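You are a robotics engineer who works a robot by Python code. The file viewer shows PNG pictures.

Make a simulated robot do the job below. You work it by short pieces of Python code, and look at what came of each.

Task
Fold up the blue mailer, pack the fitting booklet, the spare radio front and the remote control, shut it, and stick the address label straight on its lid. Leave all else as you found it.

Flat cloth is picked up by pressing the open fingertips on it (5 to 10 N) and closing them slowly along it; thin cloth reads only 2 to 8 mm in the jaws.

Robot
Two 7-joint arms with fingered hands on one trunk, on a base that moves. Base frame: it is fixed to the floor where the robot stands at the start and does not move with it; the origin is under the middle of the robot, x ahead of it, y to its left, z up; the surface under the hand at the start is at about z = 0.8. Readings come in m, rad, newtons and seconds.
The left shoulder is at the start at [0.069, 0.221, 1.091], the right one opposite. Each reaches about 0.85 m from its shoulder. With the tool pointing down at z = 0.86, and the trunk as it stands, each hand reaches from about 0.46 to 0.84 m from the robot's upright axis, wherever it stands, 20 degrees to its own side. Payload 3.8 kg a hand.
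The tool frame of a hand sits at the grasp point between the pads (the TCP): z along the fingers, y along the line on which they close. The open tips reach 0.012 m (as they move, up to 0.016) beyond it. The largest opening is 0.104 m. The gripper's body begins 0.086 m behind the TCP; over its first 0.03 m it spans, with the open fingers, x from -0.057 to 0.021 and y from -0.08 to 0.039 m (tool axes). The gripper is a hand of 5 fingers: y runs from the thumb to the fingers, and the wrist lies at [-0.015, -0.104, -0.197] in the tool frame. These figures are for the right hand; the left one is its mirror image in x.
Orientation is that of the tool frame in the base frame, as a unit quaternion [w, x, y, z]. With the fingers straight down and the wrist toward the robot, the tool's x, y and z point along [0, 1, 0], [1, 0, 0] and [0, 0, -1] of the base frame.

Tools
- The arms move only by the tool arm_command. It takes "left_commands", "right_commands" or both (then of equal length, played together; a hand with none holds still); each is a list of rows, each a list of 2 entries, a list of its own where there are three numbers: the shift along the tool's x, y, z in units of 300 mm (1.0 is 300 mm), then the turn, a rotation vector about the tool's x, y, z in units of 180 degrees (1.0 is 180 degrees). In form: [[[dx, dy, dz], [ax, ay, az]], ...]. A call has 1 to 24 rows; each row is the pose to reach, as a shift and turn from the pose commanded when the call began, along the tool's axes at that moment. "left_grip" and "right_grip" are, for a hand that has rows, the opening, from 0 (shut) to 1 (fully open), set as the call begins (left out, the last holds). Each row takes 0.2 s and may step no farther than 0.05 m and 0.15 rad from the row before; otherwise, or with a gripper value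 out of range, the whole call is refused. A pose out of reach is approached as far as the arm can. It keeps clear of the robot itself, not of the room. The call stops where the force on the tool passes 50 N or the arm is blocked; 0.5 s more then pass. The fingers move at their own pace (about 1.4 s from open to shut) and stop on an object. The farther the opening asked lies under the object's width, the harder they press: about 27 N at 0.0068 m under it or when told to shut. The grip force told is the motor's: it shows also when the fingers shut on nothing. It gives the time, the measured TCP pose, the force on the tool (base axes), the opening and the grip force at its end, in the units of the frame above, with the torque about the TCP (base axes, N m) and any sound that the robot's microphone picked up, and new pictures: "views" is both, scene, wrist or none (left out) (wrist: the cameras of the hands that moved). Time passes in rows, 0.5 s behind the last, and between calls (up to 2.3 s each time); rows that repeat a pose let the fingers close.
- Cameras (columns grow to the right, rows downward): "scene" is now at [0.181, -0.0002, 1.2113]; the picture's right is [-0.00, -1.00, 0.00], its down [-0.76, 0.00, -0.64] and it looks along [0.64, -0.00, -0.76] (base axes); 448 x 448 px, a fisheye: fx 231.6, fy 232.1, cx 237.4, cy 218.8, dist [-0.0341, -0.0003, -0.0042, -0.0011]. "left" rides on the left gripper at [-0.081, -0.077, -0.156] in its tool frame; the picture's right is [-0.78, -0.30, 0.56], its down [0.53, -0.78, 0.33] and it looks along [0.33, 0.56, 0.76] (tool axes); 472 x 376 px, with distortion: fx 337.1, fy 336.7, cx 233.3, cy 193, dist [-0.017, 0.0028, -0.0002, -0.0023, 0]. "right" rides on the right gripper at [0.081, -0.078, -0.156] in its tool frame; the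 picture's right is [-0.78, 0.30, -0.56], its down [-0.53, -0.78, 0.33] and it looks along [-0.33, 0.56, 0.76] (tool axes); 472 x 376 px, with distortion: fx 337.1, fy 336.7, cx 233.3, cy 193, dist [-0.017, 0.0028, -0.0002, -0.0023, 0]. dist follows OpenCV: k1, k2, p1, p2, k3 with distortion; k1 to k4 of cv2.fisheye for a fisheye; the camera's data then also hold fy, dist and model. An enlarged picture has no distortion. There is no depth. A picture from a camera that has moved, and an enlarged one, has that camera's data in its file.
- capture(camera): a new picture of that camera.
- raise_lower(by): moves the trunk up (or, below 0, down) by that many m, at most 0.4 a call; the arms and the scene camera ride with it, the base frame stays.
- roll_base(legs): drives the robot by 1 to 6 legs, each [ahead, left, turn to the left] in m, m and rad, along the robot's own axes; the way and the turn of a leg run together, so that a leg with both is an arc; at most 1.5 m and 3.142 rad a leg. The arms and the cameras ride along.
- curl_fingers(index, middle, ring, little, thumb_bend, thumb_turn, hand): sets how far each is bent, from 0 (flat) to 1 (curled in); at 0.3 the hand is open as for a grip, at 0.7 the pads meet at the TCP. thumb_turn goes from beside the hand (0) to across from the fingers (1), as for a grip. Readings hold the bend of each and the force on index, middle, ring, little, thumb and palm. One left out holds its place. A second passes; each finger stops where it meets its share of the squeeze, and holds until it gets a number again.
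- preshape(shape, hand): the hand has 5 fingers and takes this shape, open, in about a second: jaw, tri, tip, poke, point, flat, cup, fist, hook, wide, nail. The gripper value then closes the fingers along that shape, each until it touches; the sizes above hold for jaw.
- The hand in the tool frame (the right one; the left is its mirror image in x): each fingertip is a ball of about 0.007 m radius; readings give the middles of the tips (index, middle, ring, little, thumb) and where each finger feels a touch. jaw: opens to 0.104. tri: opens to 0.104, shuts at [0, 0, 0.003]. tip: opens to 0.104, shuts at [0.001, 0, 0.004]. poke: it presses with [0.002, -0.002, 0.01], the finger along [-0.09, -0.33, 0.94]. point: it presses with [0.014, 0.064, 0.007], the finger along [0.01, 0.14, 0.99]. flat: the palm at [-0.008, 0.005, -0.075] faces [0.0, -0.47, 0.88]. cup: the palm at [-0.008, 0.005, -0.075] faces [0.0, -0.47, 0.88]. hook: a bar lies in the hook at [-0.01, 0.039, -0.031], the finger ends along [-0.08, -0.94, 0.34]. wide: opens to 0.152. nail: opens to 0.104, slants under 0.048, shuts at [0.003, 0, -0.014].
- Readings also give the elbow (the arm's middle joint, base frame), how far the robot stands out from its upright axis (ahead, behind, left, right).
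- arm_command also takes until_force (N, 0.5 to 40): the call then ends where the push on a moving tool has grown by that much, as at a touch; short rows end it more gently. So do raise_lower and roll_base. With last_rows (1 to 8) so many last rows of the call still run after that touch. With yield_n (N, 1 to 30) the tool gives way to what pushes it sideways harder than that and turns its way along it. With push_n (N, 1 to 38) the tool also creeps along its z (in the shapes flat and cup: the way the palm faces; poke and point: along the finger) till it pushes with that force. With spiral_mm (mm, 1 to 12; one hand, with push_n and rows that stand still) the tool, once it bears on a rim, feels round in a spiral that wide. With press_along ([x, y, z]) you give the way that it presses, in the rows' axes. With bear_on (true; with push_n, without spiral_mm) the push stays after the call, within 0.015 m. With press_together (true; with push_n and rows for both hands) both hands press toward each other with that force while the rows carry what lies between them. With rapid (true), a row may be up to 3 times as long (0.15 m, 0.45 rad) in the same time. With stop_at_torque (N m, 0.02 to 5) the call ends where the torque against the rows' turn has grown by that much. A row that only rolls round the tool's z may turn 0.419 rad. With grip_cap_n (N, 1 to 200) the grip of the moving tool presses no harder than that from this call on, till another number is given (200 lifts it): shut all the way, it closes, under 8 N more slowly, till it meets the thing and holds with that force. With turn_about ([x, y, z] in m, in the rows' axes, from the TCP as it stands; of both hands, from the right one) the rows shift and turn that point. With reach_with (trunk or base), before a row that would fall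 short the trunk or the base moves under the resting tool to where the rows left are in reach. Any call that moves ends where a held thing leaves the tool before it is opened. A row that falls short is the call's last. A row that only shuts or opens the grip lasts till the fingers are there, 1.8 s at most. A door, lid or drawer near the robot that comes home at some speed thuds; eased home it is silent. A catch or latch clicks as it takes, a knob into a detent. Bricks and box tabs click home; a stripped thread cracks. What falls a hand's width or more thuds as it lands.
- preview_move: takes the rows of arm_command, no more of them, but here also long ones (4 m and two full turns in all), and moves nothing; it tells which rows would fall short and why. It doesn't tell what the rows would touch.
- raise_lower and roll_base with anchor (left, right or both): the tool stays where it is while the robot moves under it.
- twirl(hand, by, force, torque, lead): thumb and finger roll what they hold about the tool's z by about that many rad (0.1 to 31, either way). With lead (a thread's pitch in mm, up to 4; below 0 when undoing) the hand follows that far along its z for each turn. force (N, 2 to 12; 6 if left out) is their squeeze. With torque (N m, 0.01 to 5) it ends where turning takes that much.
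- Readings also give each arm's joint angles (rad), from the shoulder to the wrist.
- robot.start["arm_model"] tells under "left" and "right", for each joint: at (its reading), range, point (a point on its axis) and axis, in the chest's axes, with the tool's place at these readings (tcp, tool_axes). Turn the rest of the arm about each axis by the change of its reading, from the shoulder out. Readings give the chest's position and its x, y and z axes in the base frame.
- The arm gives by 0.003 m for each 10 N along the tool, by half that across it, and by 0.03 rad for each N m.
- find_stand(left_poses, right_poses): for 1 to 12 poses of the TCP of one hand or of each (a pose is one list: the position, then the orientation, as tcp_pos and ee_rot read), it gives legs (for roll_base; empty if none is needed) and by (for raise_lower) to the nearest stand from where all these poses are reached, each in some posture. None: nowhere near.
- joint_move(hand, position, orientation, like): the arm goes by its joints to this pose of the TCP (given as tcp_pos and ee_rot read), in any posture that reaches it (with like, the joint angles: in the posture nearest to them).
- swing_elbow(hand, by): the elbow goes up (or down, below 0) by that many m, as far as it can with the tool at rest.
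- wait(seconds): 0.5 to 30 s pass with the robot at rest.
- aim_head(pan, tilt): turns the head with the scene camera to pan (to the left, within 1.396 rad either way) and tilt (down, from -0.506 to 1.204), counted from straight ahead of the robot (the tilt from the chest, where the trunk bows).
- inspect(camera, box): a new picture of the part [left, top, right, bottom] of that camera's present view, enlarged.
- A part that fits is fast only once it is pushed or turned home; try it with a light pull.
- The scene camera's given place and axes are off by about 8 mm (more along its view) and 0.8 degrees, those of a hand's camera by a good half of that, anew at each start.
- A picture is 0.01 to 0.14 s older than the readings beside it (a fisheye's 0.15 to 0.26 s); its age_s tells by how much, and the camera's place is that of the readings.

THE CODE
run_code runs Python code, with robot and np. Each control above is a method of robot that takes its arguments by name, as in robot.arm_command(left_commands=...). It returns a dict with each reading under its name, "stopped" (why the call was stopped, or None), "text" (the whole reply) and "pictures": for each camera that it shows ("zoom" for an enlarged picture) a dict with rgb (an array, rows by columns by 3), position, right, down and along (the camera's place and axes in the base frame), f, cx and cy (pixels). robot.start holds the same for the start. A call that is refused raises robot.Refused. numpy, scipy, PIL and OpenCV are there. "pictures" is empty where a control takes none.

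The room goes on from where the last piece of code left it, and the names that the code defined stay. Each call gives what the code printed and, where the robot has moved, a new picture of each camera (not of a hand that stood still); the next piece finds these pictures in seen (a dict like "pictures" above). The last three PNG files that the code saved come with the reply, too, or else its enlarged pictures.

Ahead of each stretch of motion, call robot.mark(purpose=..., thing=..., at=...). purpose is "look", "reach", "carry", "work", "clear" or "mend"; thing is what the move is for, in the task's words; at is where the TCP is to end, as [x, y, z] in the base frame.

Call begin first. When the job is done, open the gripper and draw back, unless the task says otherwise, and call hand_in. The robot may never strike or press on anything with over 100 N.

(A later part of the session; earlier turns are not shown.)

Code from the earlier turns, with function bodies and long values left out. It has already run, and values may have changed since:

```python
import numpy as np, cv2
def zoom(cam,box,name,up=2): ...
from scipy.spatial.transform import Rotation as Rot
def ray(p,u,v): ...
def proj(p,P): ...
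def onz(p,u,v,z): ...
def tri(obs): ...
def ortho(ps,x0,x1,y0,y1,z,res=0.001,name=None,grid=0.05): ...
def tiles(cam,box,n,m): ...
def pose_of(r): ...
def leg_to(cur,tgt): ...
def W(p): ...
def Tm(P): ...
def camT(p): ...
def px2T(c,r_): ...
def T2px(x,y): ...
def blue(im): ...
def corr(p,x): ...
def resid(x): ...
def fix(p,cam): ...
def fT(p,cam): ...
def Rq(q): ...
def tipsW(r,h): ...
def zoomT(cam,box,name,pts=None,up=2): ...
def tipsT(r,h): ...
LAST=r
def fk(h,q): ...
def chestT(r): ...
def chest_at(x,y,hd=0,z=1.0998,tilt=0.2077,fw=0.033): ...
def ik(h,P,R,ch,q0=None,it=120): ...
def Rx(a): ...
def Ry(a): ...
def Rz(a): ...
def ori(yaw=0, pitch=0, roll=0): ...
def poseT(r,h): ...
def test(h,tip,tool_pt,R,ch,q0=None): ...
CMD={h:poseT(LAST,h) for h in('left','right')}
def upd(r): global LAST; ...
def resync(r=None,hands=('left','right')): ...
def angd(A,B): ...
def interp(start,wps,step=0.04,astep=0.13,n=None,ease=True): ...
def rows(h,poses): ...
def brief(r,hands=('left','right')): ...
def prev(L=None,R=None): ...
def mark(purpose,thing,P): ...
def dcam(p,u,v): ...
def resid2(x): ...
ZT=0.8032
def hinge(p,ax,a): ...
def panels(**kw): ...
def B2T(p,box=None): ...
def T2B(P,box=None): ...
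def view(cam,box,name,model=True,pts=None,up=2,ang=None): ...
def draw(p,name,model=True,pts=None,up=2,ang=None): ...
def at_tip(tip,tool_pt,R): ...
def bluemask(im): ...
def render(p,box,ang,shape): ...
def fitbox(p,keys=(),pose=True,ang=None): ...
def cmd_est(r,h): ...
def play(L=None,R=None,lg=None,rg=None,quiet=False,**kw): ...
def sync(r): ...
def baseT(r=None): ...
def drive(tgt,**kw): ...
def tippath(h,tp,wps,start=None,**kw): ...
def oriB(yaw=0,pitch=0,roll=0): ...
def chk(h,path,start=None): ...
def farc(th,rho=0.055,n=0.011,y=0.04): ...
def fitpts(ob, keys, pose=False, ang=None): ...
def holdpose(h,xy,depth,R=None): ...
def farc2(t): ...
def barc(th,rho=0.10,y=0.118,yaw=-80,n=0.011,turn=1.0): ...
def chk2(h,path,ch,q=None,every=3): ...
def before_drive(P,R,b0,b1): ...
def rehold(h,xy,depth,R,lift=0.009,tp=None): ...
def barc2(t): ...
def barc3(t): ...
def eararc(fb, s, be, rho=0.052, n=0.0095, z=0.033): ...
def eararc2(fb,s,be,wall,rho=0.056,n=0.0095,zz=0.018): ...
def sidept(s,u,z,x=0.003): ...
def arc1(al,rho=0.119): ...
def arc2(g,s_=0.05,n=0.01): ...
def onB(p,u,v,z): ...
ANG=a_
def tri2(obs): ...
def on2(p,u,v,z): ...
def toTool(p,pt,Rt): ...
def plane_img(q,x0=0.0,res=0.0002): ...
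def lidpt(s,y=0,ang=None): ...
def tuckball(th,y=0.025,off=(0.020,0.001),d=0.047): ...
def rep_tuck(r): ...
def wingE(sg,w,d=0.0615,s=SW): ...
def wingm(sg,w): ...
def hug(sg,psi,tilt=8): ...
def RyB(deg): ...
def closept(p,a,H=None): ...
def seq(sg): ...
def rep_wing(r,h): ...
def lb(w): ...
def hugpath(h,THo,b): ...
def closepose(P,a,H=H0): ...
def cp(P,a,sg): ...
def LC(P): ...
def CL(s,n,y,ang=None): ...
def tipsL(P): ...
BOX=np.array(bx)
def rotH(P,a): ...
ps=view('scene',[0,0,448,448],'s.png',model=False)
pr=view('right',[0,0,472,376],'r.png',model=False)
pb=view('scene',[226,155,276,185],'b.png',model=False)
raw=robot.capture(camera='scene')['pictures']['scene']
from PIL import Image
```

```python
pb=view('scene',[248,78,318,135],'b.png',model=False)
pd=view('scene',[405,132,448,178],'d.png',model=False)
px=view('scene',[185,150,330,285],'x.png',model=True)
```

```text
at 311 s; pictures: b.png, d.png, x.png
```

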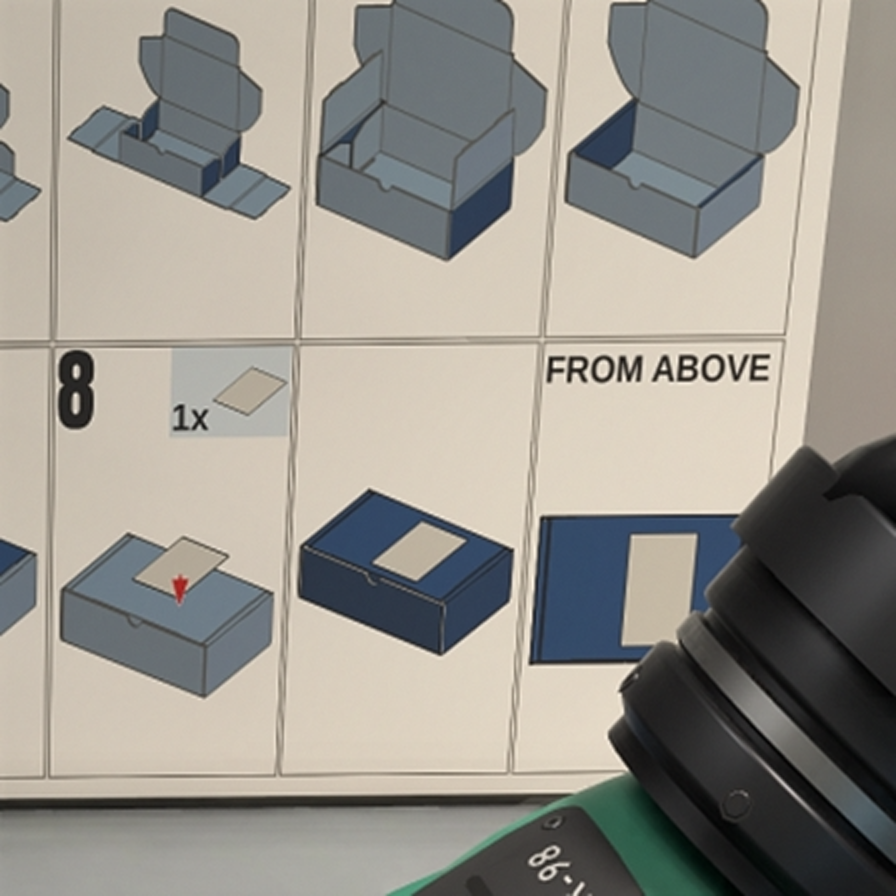

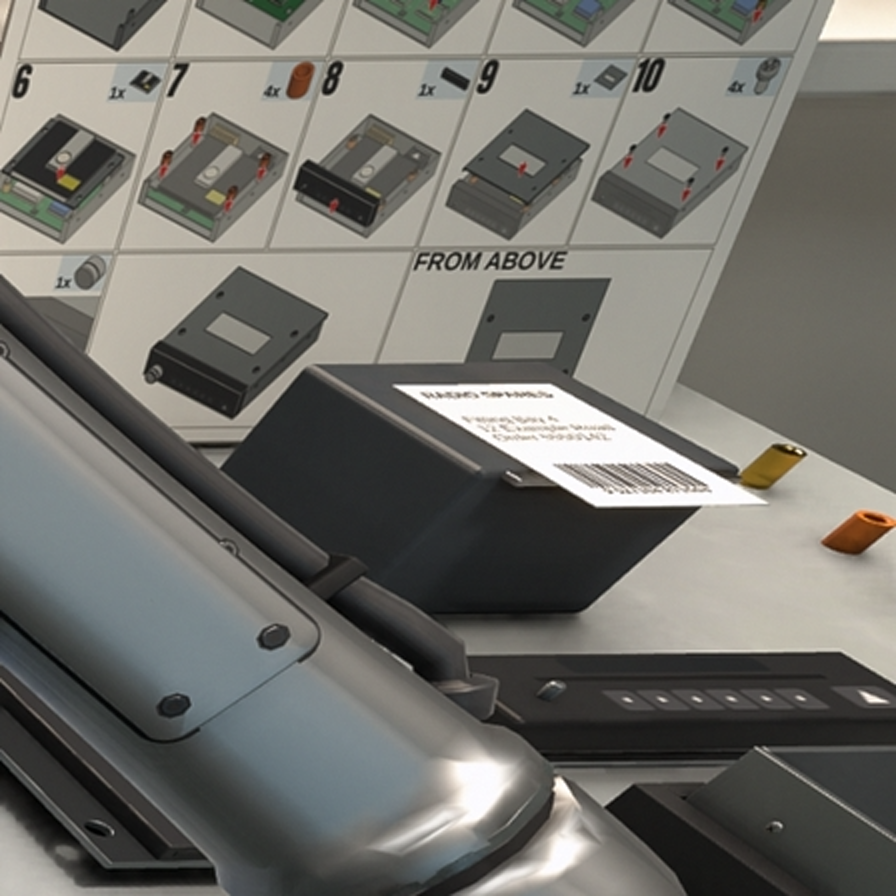

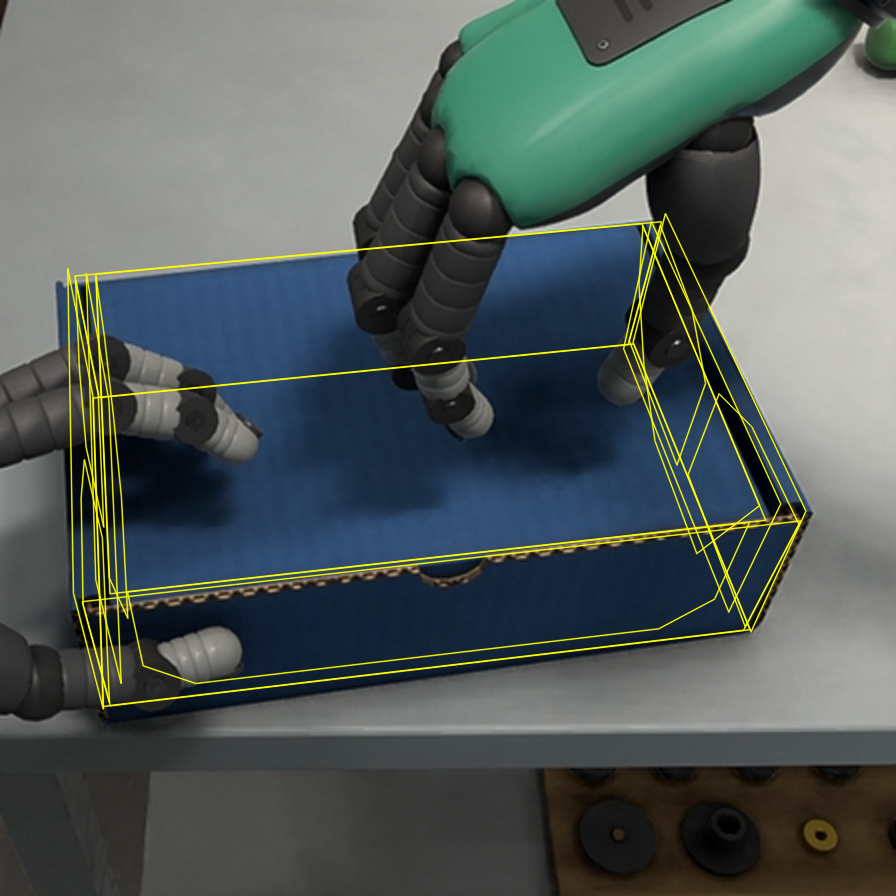

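```python
pL,RL=CMD['left']; pR,RR=CMD['right']
b=baseT(); print(b)
Lpush=interp(CMD['left'],[(pL+[0.030,0,0],RL)],step=0.005)
tR=np.array([b[0]+0.56,b[1]-0.20,0.99])
Rp=interp(CMD['right'],[(pR+[0.01,-0.02,0.04],ori(85,5)),(tR+[-0.03,0.03,0.0],ori(35,35)),(tR,ori(0,55))],step=0.04,astep=0.125)
chk('left',Lpush); chk('right',Rp); chk2('right',Rp,chestT(LAST))
tL=np.array([b[0]+0.35,b[1]+0.28,0.97])
st=Lpush[-1]
Lout=interp(st,[(st[0]+[-0.02,0.012,0.02],RL),(st[0]+[-0.04,0.08,0.07],Rot.from_rotvec(0.25*Rot.from_matrix(ori(-65,0)@RL.T).as_rotvec()).as_matrix()@RL),(tL,ori(-65,0))],step=0.04,astep=0.125)
chk('left',Lpush+Lout); chk2('left',Lpush+Lout,chestT(LAST))
prev(L=Lpush+Lout); prev(R=Rp)
print(np.round([T2B(p) for p in tipsT(LAST,'left')],3))
for h in('left','right'): print([j['range'] for j in robot.start['arm_model'][h]['joints']] if 'joints' in robot.start['arm_model'][h] else robot.start['arm_model'][h])
```

```text
[-0.5592  0.0719  0.0078]
left 7 rows; max step 0.005 ang 0.000 ikerr 0.0002 q [ 0.01  0.38 -0.16  2.03  2.09 -0.67 -0.9 ] elbow [-0.52  0.4   0.82] wrist [-0.2   0.31  0.85]
right 18 rows; max step 0.020 ang 0.117 ikerr 0.0003 q [ 0.34  0.89 -0.33  2.42 -0.31 -0.94  1.09] elbow [-0.43 -0.37  0.9 ] wrist [-0.22 -0.14  1.02]
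0 e 0.0003 [ 1.25  0.72 -0.83  1.86  1.71 -1.5  -0.67] elb [-0.26 -0.34  0.19] wr [-0.03 -0.14  0.32] cam [-0.13 -0.11  0.28]
3 e 0.0001 [ 1.18  0.9  -0.7   1.98  1.7  -1.32 -0.46] elb [-0.3  -0.38  0.2 ] wr [-0.07 -0.2   0.34] cam [-0.15 -0.13  0.3 ]
6 e 0.0001 [ 0.99  1.11 -0.56  2.12  1.62 -0.99 -0.3 ] elb [-0.36 -0.41  0.2 ] wr [-0.11 -0.23  0.32] cam [-0.16 -0.15  0.29]
9 e 0.0001 [ 0.79  1.32 -0.47  2.23  1.41 -0.62  0.04] elb [-0.42 -0.43  0.23] wr [-0.15 -0.25  0.3 ] cam [-0.17 -0.15  0.28]
12 e 0.0001 [ 0.51  1.38 -0.32  2.36  0.58 -0.53  0.85] elb [-0.44 -0.43  0.23] wr [-0.18 -0.23  0.27] cam [-0.16 -0.13  0.25]
15 e 0.0002 [ 0.35  1.05 -0.27  2.43 -0.05 -0.83  1.07] elb [-0.43 -0.39  0.14] wr [-0.19 -0.19  0.23] cam [-0.14 -0.09  0.23]
17 e 0.0001 [ 0.34  0.89 -0.33  2.42 -0.31 -0.94  1.09] elb [-0.42 -0.36  0.1 ] wr [-0.19 -0.17  0.21] cam [-0.12 -0.08  0.21]
left 21 rows; max step 0.030 ang 0.115 ikerr 0.0003 q [-0.19  1.24  0.8   2.31  1.93 -1.5  -0.52] elbow [-0.5   0.58  1.01] wrist [-0.24  0.45  1.17]
0 e 0.0001 [-0.09  0.38 -0.14  2.11  2.09 -0.67 -0.93] elb [-0.44  0.41  0.02] wr [-0.14  0.28  0.04] cam [-0.19  0.22  0.11]
3 e 0.0002 [-0.04  0.38 -0.15  2.06  2.09 -0.67 -0.91] elb [-0.42  0.41  0.02] wr [-0.12  0.28  0.04] cam [-0.17  0.22  0.11]
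6 e 0.0001 [ 0.01  0.38 -0.16  2.03  2.09 -0.67 -0.9 ] elb [-0.41  0.41  0.01] wr [-0.11  0.28  0.04] cam [-0.16  0.22  0.11]
9 e 0.0001 [-0.06  0.67  0.    2.24  2.06 -0.65 -0.66] elb [-0.41  0.48  0.06] wr [-0.12  0.34  0.13] cam [-0.18  0.26  0.18]
12 e 0.0001 [-0.12  0.97  0.31  2.31  2.07 -0.83 -0.49] elb [-0.39  0.55  0.13] wr [-0.12  0.39  0.22] cam [-0.18  0.31  0.25]
15 e 0.0000 [-0.17  1.11  0.57  2.31  2.04 -1.1  -0.46] elb [-0.39  0.57  0.17] wr [-0.12  0.42  0.29] cam [-0.19  0.34  0.29]
18 e 0.0000 [-0.19  1.2   0.74  2.3   1.97 -1.38 -0.49] elb [-0.38  0.58  0.2 ] wr [-0.12  0.43  0.34] cam [-0.21  0.36  0.31]
20 e 0.0003 [-0.19  1.24  0.8   2.31  1.93 -1.5  -0.52] elb [-0.38  0.58  0.21] wr [-0.13  0.43  0.36] cam [-0.21  0.37  0.32]
every row is in reach
left fingertips at the last pose, as now bent (base frame): [[0.484, 0.91, 0.967], [0.501, 0.913, 0.967], [0.518, 0.915, 0.971], [0.532, 0.915, 0.983], [0.479, 0.977, 0.968]]
every row is in reach
right fingertips at the last pose, as now bent (base frame): [[0.576, 0.425, 1.008], [0.572, 0.408, 1.009], [0.565, 0.394, 1.011], [0.552, 0.38, 1.019], [0.546, 0.427, 0.968]]
[[-0.057  0.064  0.111]
 [-0.043  0.067  0.1  ]
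 [-0.029  0.074  0.091]
 [-0.019  0.088  0.087]
 [-0.095  0.077  0.057]]
{'at': [1.09432, 0.34819, -0.21328, 1.83853, 0.42045, -1.98112, 0.31276], 'range': [[-1.15192, 2.96706], [-0.40143, 2.56563], [-2.56563, 2.56563], [0.03491, 2.51327], [-2.86234, 2.86234], [-2.00713, 2.00713], [-3.00197, 3.00197]], 'point': [[0.0396, 0.1521, 0.0002], [0.0396, 0.2211, 0.0002], [0.1128, 0.251, -0.0375], [0.2987, 0.3148, -0.1009], [0.3552, 0.2934, -0.0101], [0.4161, 0.2305, 0.195], [0.4575, 0.2305, 0.1588]], 'axis': [[0.0, -1.0, 0.0], [0.4584, 0.0, 0.8888], [-0.8354, -0.3412, 0.4309], [0.1993, -0.9187, -0.341], [-0.273, 0.2822, -0.9197], [-0.2023, -0.9515, -0.2319], [-0.7535, 0.0, 0.6575]], 'slides': [False, False, False, False, False, False, False], 'tcp': [0.5589, 0.2155, 0.0235], 'tool_axes': [[0.0, 1.0, 0.0], [0.9785, 0.0, 0.2061], [0.2061, 0.0, -0.9785]]}
{'at': [1.17635, 0.50423, -0.48607, 2.02214, 0.65659, -2.00678, 0.69255], 'range': [[-1.15192, 2.96706], [-0.40143, 2.56563], [-2.56563, 2.56563], [0.03491, 2.51327], [-2.86234, 2.86234], [-2.00713, 2.00713], [-3.00197, 3.00197]], 'point': [[0.0396, -0.1521, 0.0002], [0.0396, -0.2211, 0.0002], [0.1104, -0.2634, -0.0293], [0.2919, -0.3501, -0.0764], [0.3352, -0.2969, 0.0084], [0.3665, -0.1678, 0.1876], [0.408, -0.1678, 0.1514]], 'axis': [[0.0, -1.0, 0.0], [-0.3839, 0.0, -0.9234], [0.8085, -0.4831, -0.3362], [-0.2151, -0.7742, 0.5953], [0.1404, 0.5788, 0.8033], [0.4197, -0.7697, 0.4812], [0.7536, 0.0, -0.6573]], 'slides': [False, False, False, False, False, False, False], 'tcp': [0.5094, -0.1528, 0.0161], 'tool_axes': [[0.0, 1.0, 0.0], [0.9785, -0.0001, 0.2063], [0.2063, 0.0, -0.9785]]}
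at 311 s; pictures: scene
```

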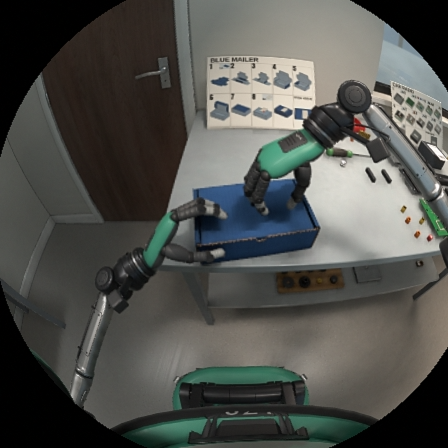

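```python
rawT=fT(raw,'scene')
print('leg foot',onz(rawT,64,327,0.0))
tR=np.array([b[0]+0.59,b[1]-0.25,0.99])
Rp=interp(CMD['right'],[(pR+[0.01,-0.02,0.04],ori(85,5)),(tR+[-0.04,0.05,0.0],ori(35,35)),(tR,ori(0,55))],step=0.04,astep=0.125)
chk('right',Rp)
Lpush=interp(CMD['left'],[(pL+[0.031,0,0],RL)],n=len(Rp)-6)
mark('work','blue mailer',Lpush[-1][0])
r=play(L=Lpush,R=Rp)
px=view('scene',[185,150,330,285],'x.png',model=False,pts=[B2T(np.array([-0.0745,y,0]),[-0.045,0.047,0]) for y in(-0.118,0.118)])
```

```text
leg foot [-0.2453  1.1932  0.    ]
right 18 rows; max step 0.020 ang 0.117 ikerr 0.0003 q [ 0.29  0.92 -0.17  2.3  -0.19 -0.77  1.07] elbow [-0.44 -0.38  0.91] wrist [-0.19 -0.19  1.02]
  off target right [-0.0039 -0.002   0.0002] 0.006
t 315.2 stopped: None
  left [-0.1062  0.111   0.8863] F [-0.4  0.3  0.4] gap 0.0525 ff [0.0, 0.0, 0.0, 0.0, 0.6, 0.0] q [ 0.01  0.38 -0.16  2.03  2.08 -0.67 -0.89]
  right [ 0.0268 -0.1801  0.9902] F [-0.8  0.3  0.3] gap 0.0359 ff [0.0, 0.1, 0.1, 0.0, 0.0, 0.0] q [ 0.32  1.04 -0.23  2.31 -0.23 -0.8   1.22]
   ["left joints allow a turn about the tool's z of: [2.793, -0.349]", "right joints allow a turn about the tool's z of: [2.443, -0.698]", 'left_touch: [-, -, -, -, [0.0046, -0.0291, 0.004]]']
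at 315 s; pictures: scene, right, left, x.png
```

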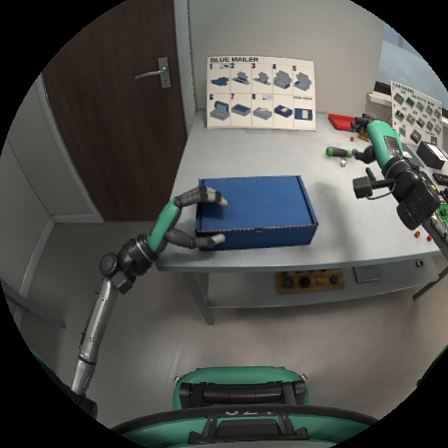

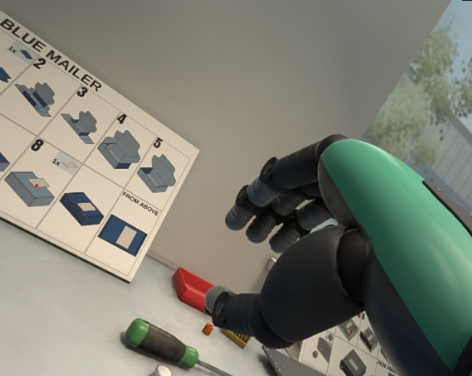

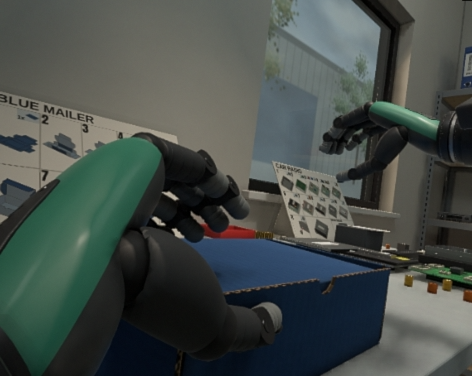

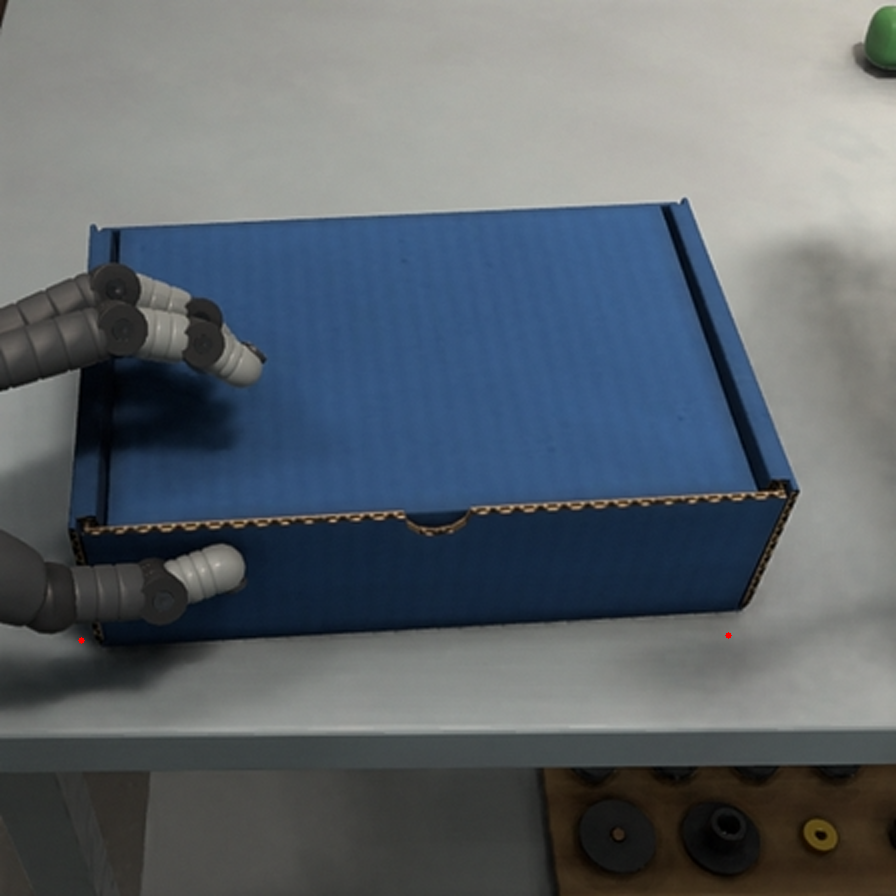

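```python
st=CMD['left']
tL=np.array([b[0]+0.36,b[1]+0.25,0.97])
Lout=interp(st,[(st[0]+[-0.02,0.012,0.02],RL),(st[0]+[-0.04,0.07,0.07],Rot.from_rotvec(0.25*Rot.from_matrix(ori(-65,0)@RL.T).as_rotvec()).as_matrix()@RL),(tL,ori(-65,0))],step=0.04,astep=0.125)
chk('left',Lout)
mark('clear','blue mailer',tL)
r=play(L=Lout,lg=0.2)
mark('reach','address label',[0.225,-0.815,0.877])
r=robot.preshape(shape='tri',hand='right'); upd(r); brief(r); print(r['right_fingertips'],r['right_bend'])
px=view('scene',[185,150,330,285],'x.png',model=False)
```

```text
left 14 rows; max step 0.029 ang 0.115 ikerr 0.0002 q [-0.09  1.33  0.65  2.33  1.93 -1.4  -0.44] elbow [-0.49  0.58  1.03] wrist [-0.23  0.42  1.17]
t 318.5 stopped: None
  left [-0.2002  0.3226  0.9727] F [ 0.7 -0.  -0.8] gap 0.021 ff [0.0, 0.0, 0.0, 0.1, 0.0, 0.0] q [-0.08  1.32  0.65  2.33  1.92 -1.41 -0.44]
   ["left joints allow a turn about the tool's z of: [2.967, -0.524]"]
t 319.4 stopped: None
  left [-0.2     0.3227  0.9724] F [-0.7  0.5  0.2] gap 0.021 ff [0.0, 0.0, 0.0, 0.0, 0.0, 0.0] q [-0.08  1.32  0.65  2.33  1.93 -1.41 -0.44]
  right [ 0.0268 -0.1799  0.9899] F [ 0.4 -0.7 -0.5] gap 0.0946 ff [0.1, 0.0, 0.0, 0.0, 0.0, 0.1] q [ 0.32  1.04 -0.23  2.31 -0.23 -0.8   1.22]
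[[0.0089, 0.0583, 0.0036], [-0.0093, 0.0556, 0.0031], [-0.0247, -0.0076, -0.052], [-0.0371, -0.0086, -0.0575], [-0.0005, -0.0578, 0.0021]] [0.32, 0.32, 0.93, 0.93, 0.34, 0.98]
at 321 s; pictures: scene, right, left, x.png
```

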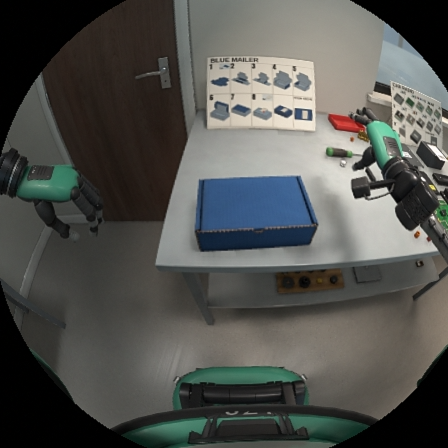

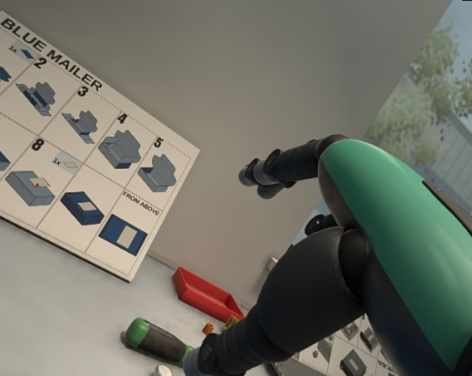

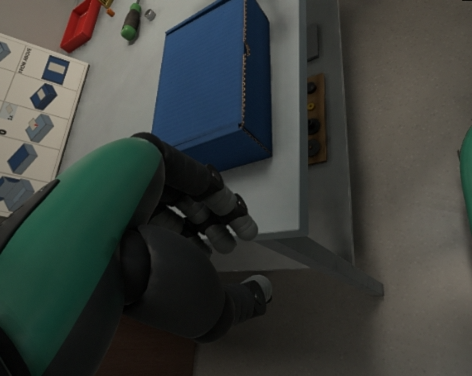

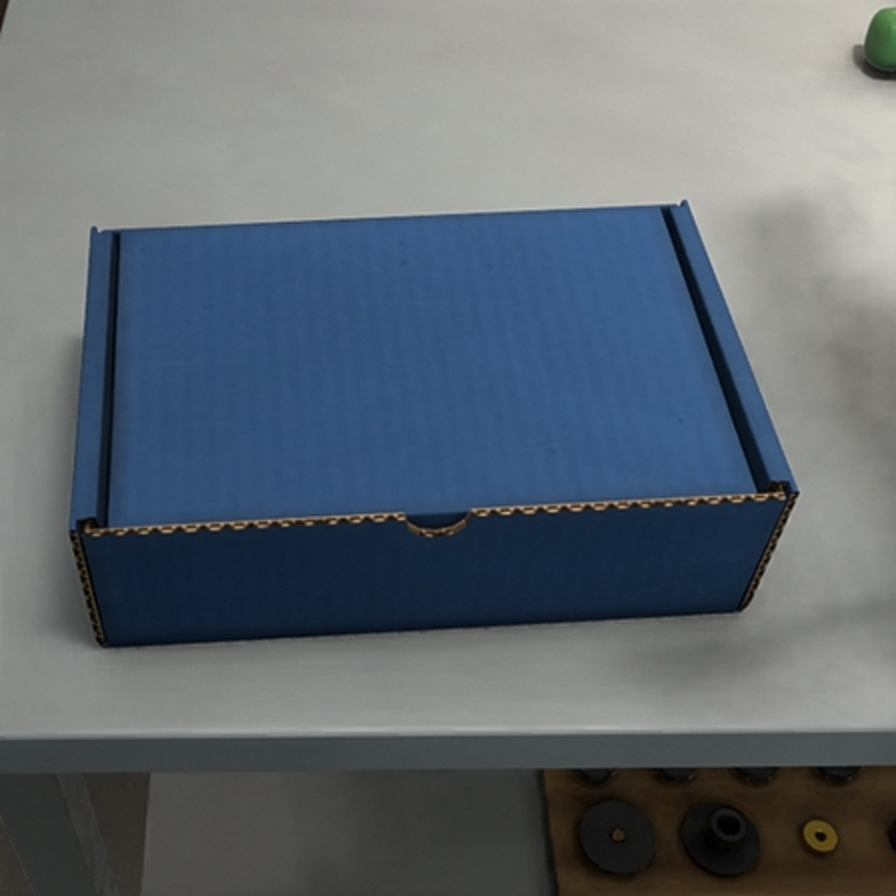

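```python
ob=[(px,85,532,'f',2),(px,786,494,'f',3),(px,100,643,'base',1),(px,747,606,'base',0),(px,121,232,'lid',1),(px,661,208,'lid',0)]
Bn,An=fitpts(ob,['f','b'],pose=True); print(Bn,An['f'],An['b'])
BOX[:]=Bn; ANG.update(An); pbox1=px
for u,v in[(121,231),(661,207),(108,528),(757,492)]: print(np.round(on2(px,u,v,ZT+0.069),4))
draw(px,'x.png')
mark('reach','address label',[0.225,-0.815,0.877])
r=drive([-0.47,-0.61,0]); brief(r)
```

```text
res [0.5 0.7 1.5 2.  0.5 0.3]
[-0.0391  0.0432  3.2425] 88.0 93.3
[0.0283 0.1555 0.8722]
[ 0.0402 -0.0613  0.8722]
[-0.1196  0.1467  0.8722]
[-0.1071 -0.0672  0.8722]
base [-0.4759 -0.6227 -0.0112] None
t 326.6 stopped: None
  left [-0.1136 -0.3761  0.9718] F [ 0.1 -0.1  0.3] gap 0.021 ff [0.0, 0.0, 0.0, 0.0, 0.0, 0.0] q [-0.08  1.32  0.65  2.33  1.92 -1.41 -0.44]
  right [ 0.1061 -0.8824  0.9911] F [-0.  -0.7  0.5] gap 0.0968 ff [0.0, 0.0, 0.1, 0.0, 0.0, 0.1] q [ 0.32  1.04 -0.23  2.31 -0.23 -0.8   1.22]
at 327 s; pictures: scene, right, left, x.png
```

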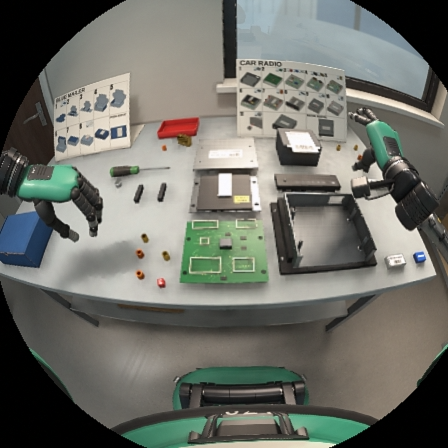

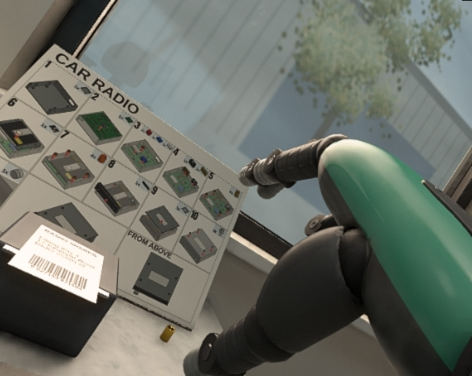

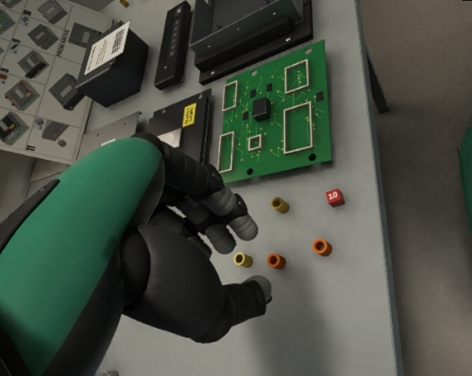

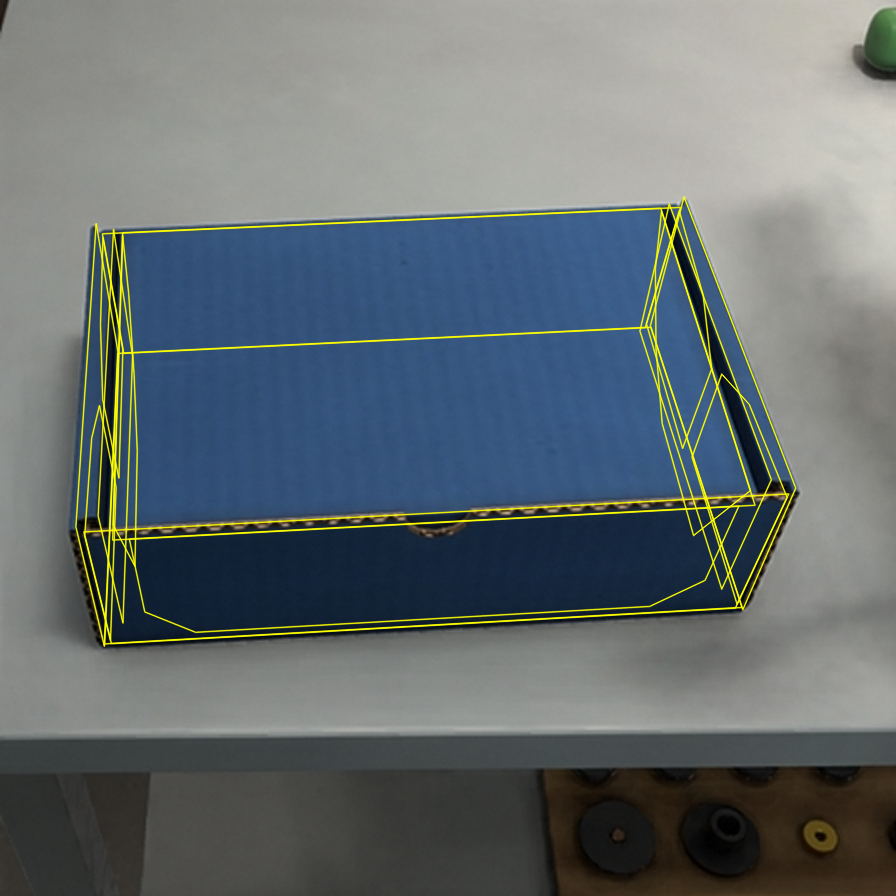

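```python
q1=view('scene',[268,118,330,180],'s.png',model=False)
q2=view('right',[0,205,130,335],'r.png',model=False)
q3=view('left',[65,10,165,110],'l.png',model=False)
```

```text
at 332 s; pictures: s.png, r.png, l.png
```

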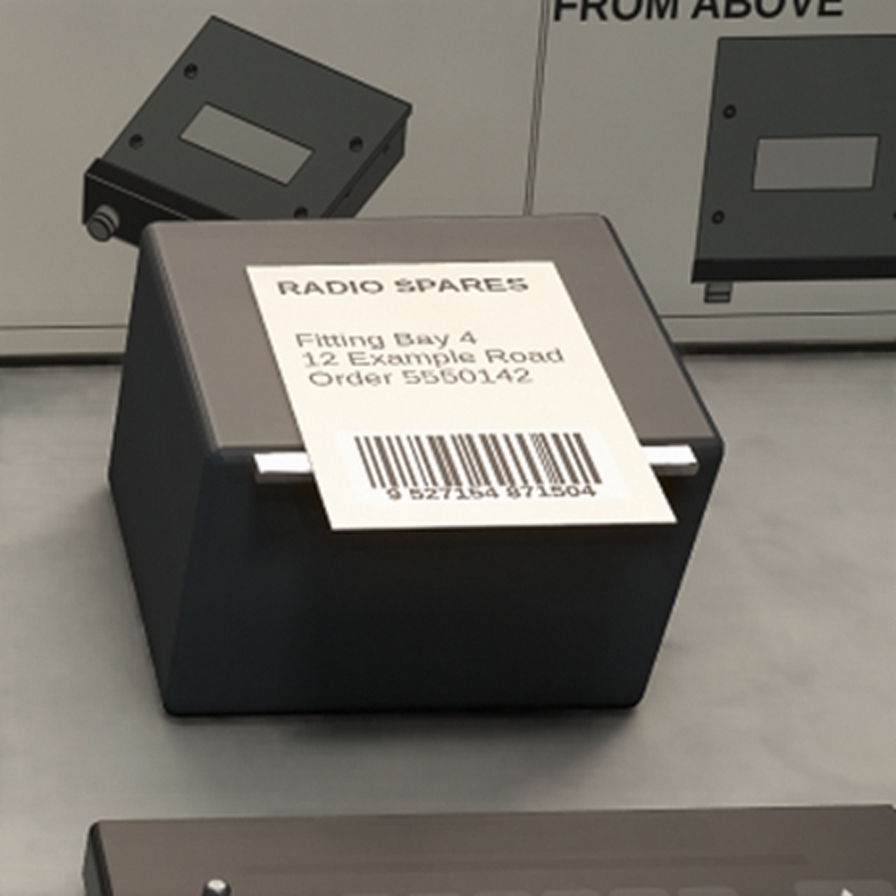

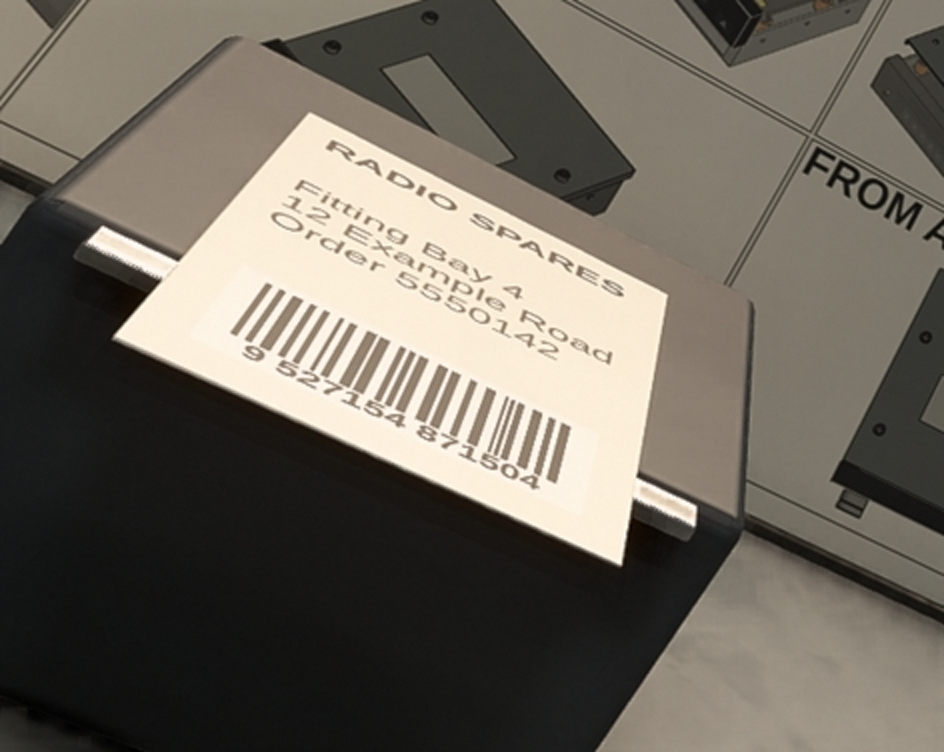

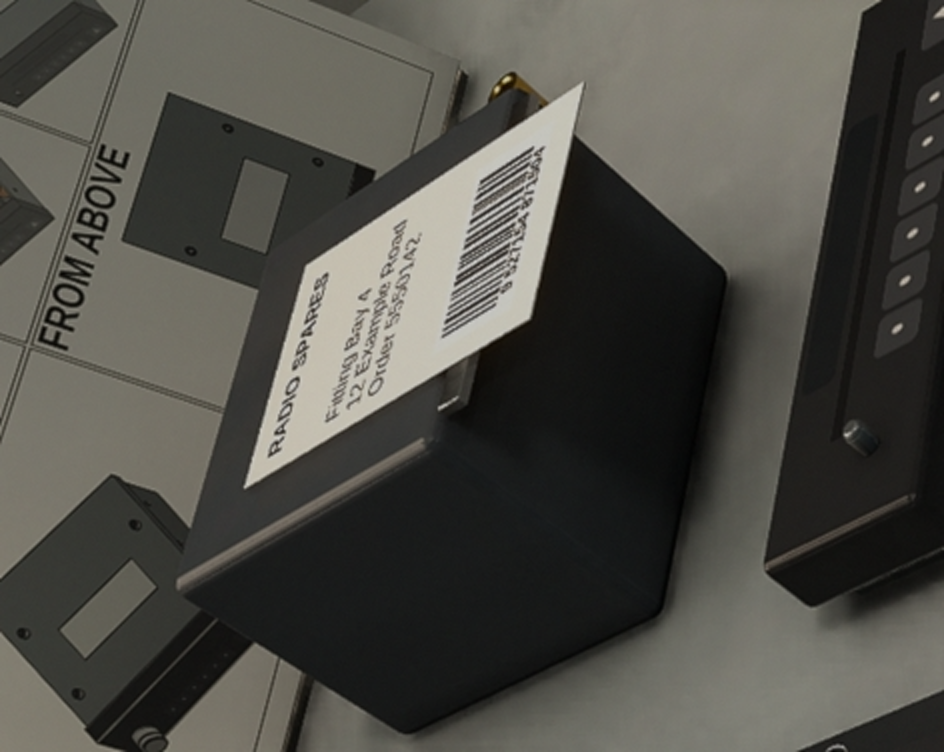

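```python
C={'TL':[(q1,246,267),(q2,310,113),(q3,245,487)],'TR':[(q1,554,262),(q2,668,292),(q3,305,266)],'BR':[(q1,677,521),(q2,622,566),(q3,584,82)],'BL':[(q1,330,528),(q2,112,338),(q3,531,319)],
'barL':[(q1,257,472),(q2,84,243),(q3,457,405)],'dispFL':[(q1,214,449),(q2,42,199),(q3,430,441)],'dispFLb':[(q1,168,714),(q3,662,613)]}
LB={}
for k,o in C.items():
    res=tri2(o); print(k,res); LB[k]=res[0] if isinstance(res,tuple) else res
    if len(o)==3: print('   s+r',tri2(o[:2]),' r+l',tri2(o[1:]))
q4=view('scene',[262,165,392,285],'s.png',model=False)
q5=view('left',[140,0,330,110],'l.png',model=False)
```

```text
TL (array([ 0.3308, -0.7789,  0.878 ]), [0.0019, 0.0006, 0.0016])
   s+r (array([ 0.3382, -0.7794,  0.8755]), [0.0002, 0.0002])  r+l (array([ 0.33  , -0.7795,  0.8774]), [0.0007, 0.0007])
TR (array([ 0.33  , -0.8535,  0.8786]), [0.0013, 0.0003, 0.0015])
   s+r (array([ 0.3346, -0.8545,  0.8774]), [0.0002, 0.0002])  r+l (array([ 0.3291, -0.8535,  0.8783]), [0.0008, 0.0008])
BR (array([ 0.2172, -0.8535,  0.8785]), [0.0017, 0.0003, 0.0016])
   s+r (array([ 0.2239, -0.8554,  0.8757]), [0.0004, 0.0004])  r+l (array([ 0.2164, -0.8536,  0.878 ]), [0.0008, 0.0008])
BL (array([ 0.218 , -0.7785,  0.8778]), [0.002, 0.0007, 0.0018])
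   s+r (array([ 0.2245, -0.779 ,  0.8751]), [0.0004, 0.0004])  r+l (array([ 0.2173, -0.7791,  0.8772]), [0.0009, 0.0009])
barL (array([ 0.2443, -0.7671,  0.8758]), [0.0016, 0.0006, 0.0017])
   s+r (array([ 0.249 , -0.7672,  0.8742]), [0.0002, 0.0002])  r+l (array([ 0.2437, -0.7675,  0.8753]), [0.001, 0.001])
dispFL (array([ 0.2513, -0.7585,  0.8765]), [0.0023, 0.0006, 0.002])
   s+r (array([ 0.2579, -0.7586,  0.8741]), [0.0008, 0.0008])  r+l (array([ 0.2503, -0.759 ,  0.8759]), [0.0008, 0.0008])
dispFLb (array([ 0.2491, -0.757 ,  0.8057]), [0.002, 0.002])
at 335 s; pictures: s.png, l.png
```

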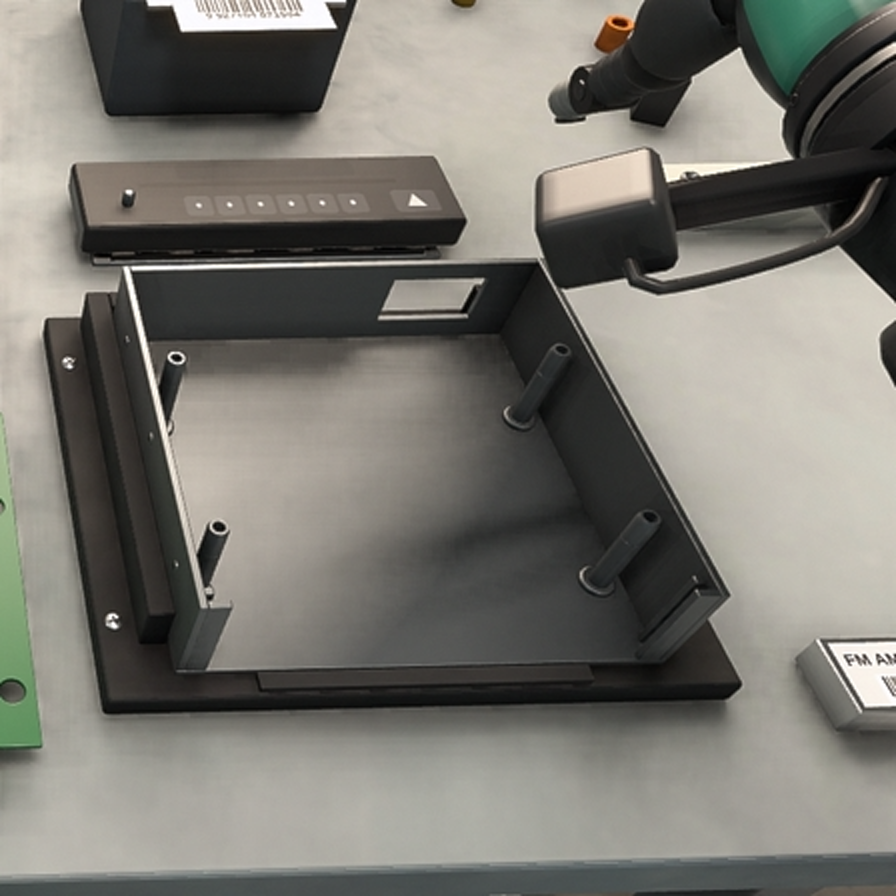

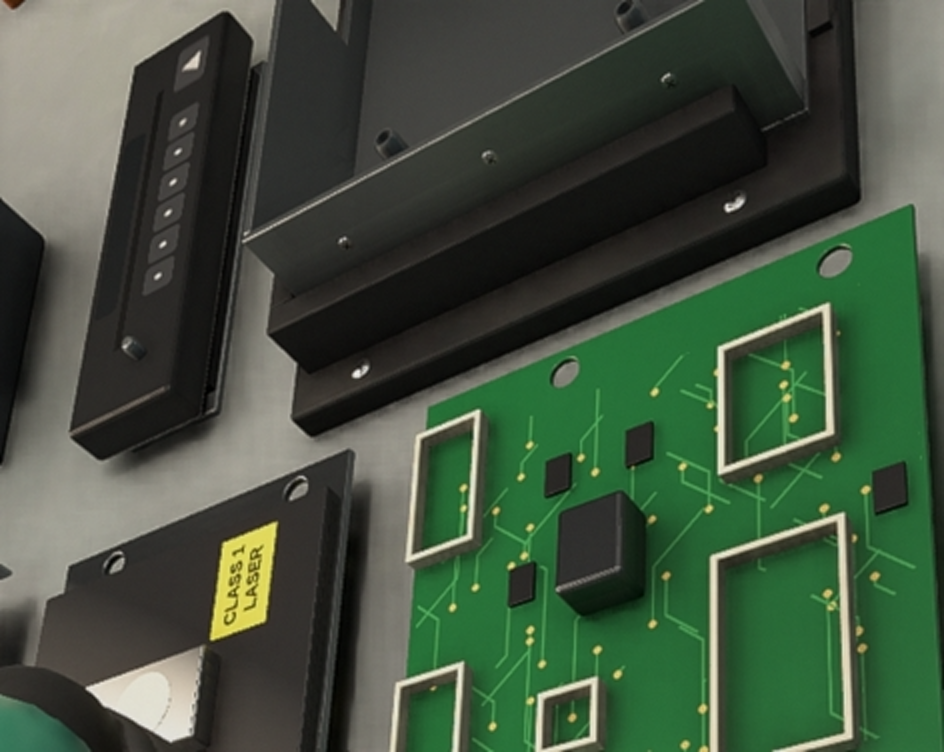

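```python
c1=tri2([(q4,123,267),(q5,244,238)]); print('chassis BL top',c1)
c2=tri2([(q4,72,163),(q5,70,432)]); print('front far-left top',c2)
c3=tri2([(q4,129,192),(q5,127,342)]); print('front knob shaft',c3)
c4=tri2([(q4,219,527),(q5,627,7)]); print('post',c4)
zc=c1[0][2]
for u,v in[(540,262),(730,597),(208,606)]: print(np.round(on2(q4,u,v,zc),4))
print(np.round(on2(q4,84,231,c2[0][2]),4),np.round(on2(q4,466,221,c2[0][2]),4))
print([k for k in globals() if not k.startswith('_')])
```

```text
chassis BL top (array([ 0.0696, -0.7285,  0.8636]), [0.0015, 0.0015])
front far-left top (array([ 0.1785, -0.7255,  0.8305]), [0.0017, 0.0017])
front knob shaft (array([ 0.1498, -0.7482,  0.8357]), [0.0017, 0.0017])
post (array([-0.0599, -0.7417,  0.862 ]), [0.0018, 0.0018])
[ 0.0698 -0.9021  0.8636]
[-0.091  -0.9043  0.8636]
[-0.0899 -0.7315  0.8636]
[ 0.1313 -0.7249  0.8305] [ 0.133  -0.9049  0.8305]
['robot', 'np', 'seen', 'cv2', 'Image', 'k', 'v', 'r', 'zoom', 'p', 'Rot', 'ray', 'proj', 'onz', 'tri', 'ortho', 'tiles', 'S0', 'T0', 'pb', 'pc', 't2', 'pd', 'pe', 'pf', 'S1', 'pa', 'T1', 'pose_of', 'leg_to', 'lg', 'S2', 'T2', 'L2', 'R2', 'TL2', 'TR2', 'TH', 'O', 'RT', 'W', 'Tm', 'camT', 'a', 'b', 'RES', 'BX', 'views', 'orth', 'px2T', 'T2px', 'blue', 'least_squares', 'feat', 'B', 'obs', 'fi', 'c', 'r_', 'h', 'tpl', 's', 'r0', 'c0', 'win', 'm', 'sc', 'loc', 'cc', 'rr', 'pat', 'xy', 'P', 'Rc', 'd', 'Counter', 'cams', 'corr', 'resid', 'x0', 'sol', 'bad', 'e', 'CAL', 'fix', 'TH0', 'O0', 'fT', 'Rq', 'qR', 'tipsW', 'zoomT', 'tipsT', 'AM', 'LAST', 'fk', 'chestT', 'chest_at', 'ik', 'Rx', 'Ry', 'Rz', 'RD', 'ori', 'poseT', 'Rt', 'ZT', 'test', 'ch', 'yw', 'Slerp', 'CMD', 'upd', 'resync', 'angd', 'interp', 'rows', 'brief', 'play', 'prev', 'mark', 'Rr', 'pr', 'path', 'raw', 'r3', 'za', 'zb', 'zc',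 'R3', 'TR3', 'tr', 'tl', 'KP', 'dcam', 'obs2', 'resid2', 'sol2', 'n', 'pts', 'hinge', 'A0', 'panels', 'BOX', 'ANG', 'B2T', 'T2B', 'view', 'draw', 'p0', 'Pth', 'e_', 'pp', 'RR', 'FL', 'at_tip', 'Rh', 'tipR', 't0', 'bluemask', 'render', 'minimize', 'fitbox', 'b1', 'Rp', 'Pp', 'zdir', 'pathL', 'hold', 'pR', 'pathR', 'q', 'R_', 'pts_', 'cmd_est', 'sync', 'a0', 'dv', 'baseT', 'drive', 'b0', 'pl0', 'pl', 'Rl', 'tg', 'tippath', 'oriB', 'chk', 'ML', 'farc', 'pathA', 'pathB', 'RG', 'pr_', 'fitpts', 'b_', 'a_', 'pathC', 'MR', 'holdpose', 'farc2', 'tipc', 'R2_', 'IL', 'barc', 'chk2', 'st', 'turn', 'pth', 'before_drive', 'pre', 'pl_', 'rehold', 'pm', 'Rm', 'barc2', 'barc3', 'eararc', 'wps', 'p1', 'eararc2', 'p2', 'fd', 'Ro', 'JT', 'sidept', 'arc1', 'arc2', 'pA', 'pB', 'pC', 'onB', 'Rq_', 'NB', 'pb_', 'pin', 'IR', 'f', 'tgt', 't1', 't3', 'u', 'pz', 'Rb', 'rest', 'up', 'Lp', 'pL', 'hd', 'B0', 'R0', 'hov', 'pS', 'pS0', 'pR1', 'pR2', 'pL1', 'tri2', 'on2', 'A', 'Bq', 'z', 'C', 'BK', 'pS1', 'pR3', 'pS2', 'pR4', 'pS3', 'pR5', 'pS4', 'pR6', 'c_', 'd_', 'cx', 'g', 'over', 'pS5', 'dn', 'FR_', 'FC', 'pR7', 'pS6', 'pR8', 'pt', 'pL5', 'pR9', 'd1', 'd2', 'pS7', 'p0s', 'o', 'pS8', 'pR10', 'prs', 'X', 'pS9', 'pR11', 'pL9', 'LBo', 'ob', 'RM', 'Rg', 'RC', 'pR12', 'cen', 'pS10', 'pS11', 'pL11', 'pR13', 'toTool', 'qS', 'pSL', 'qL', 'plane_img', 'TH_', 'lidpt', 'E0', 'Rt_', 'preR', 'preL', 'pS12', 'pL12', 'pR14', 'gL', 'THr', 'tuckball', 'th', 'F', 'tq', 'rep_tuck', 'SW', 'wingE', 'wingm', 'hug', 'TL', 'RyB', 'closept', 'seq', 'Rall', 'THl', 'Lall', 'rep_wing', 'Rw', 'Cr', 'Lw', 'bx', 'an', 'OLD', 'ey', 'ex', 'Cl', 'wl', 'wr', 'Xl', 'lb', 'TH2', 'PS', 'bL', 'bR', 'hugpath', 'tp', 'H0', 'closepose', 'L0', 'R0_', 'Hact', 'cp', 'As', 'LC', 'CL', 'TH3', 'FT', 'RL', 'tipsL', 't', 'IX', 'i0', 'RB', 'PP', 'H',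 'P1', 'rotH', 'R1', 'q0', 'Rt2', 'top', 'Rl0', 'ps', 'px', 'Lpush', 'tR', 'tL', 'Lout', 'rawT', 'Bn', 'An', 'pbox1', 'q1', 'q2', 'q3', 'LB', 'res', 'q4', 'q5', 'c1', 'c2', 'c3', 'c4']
at 335 s; pictures: none, as the robot has not moved
```

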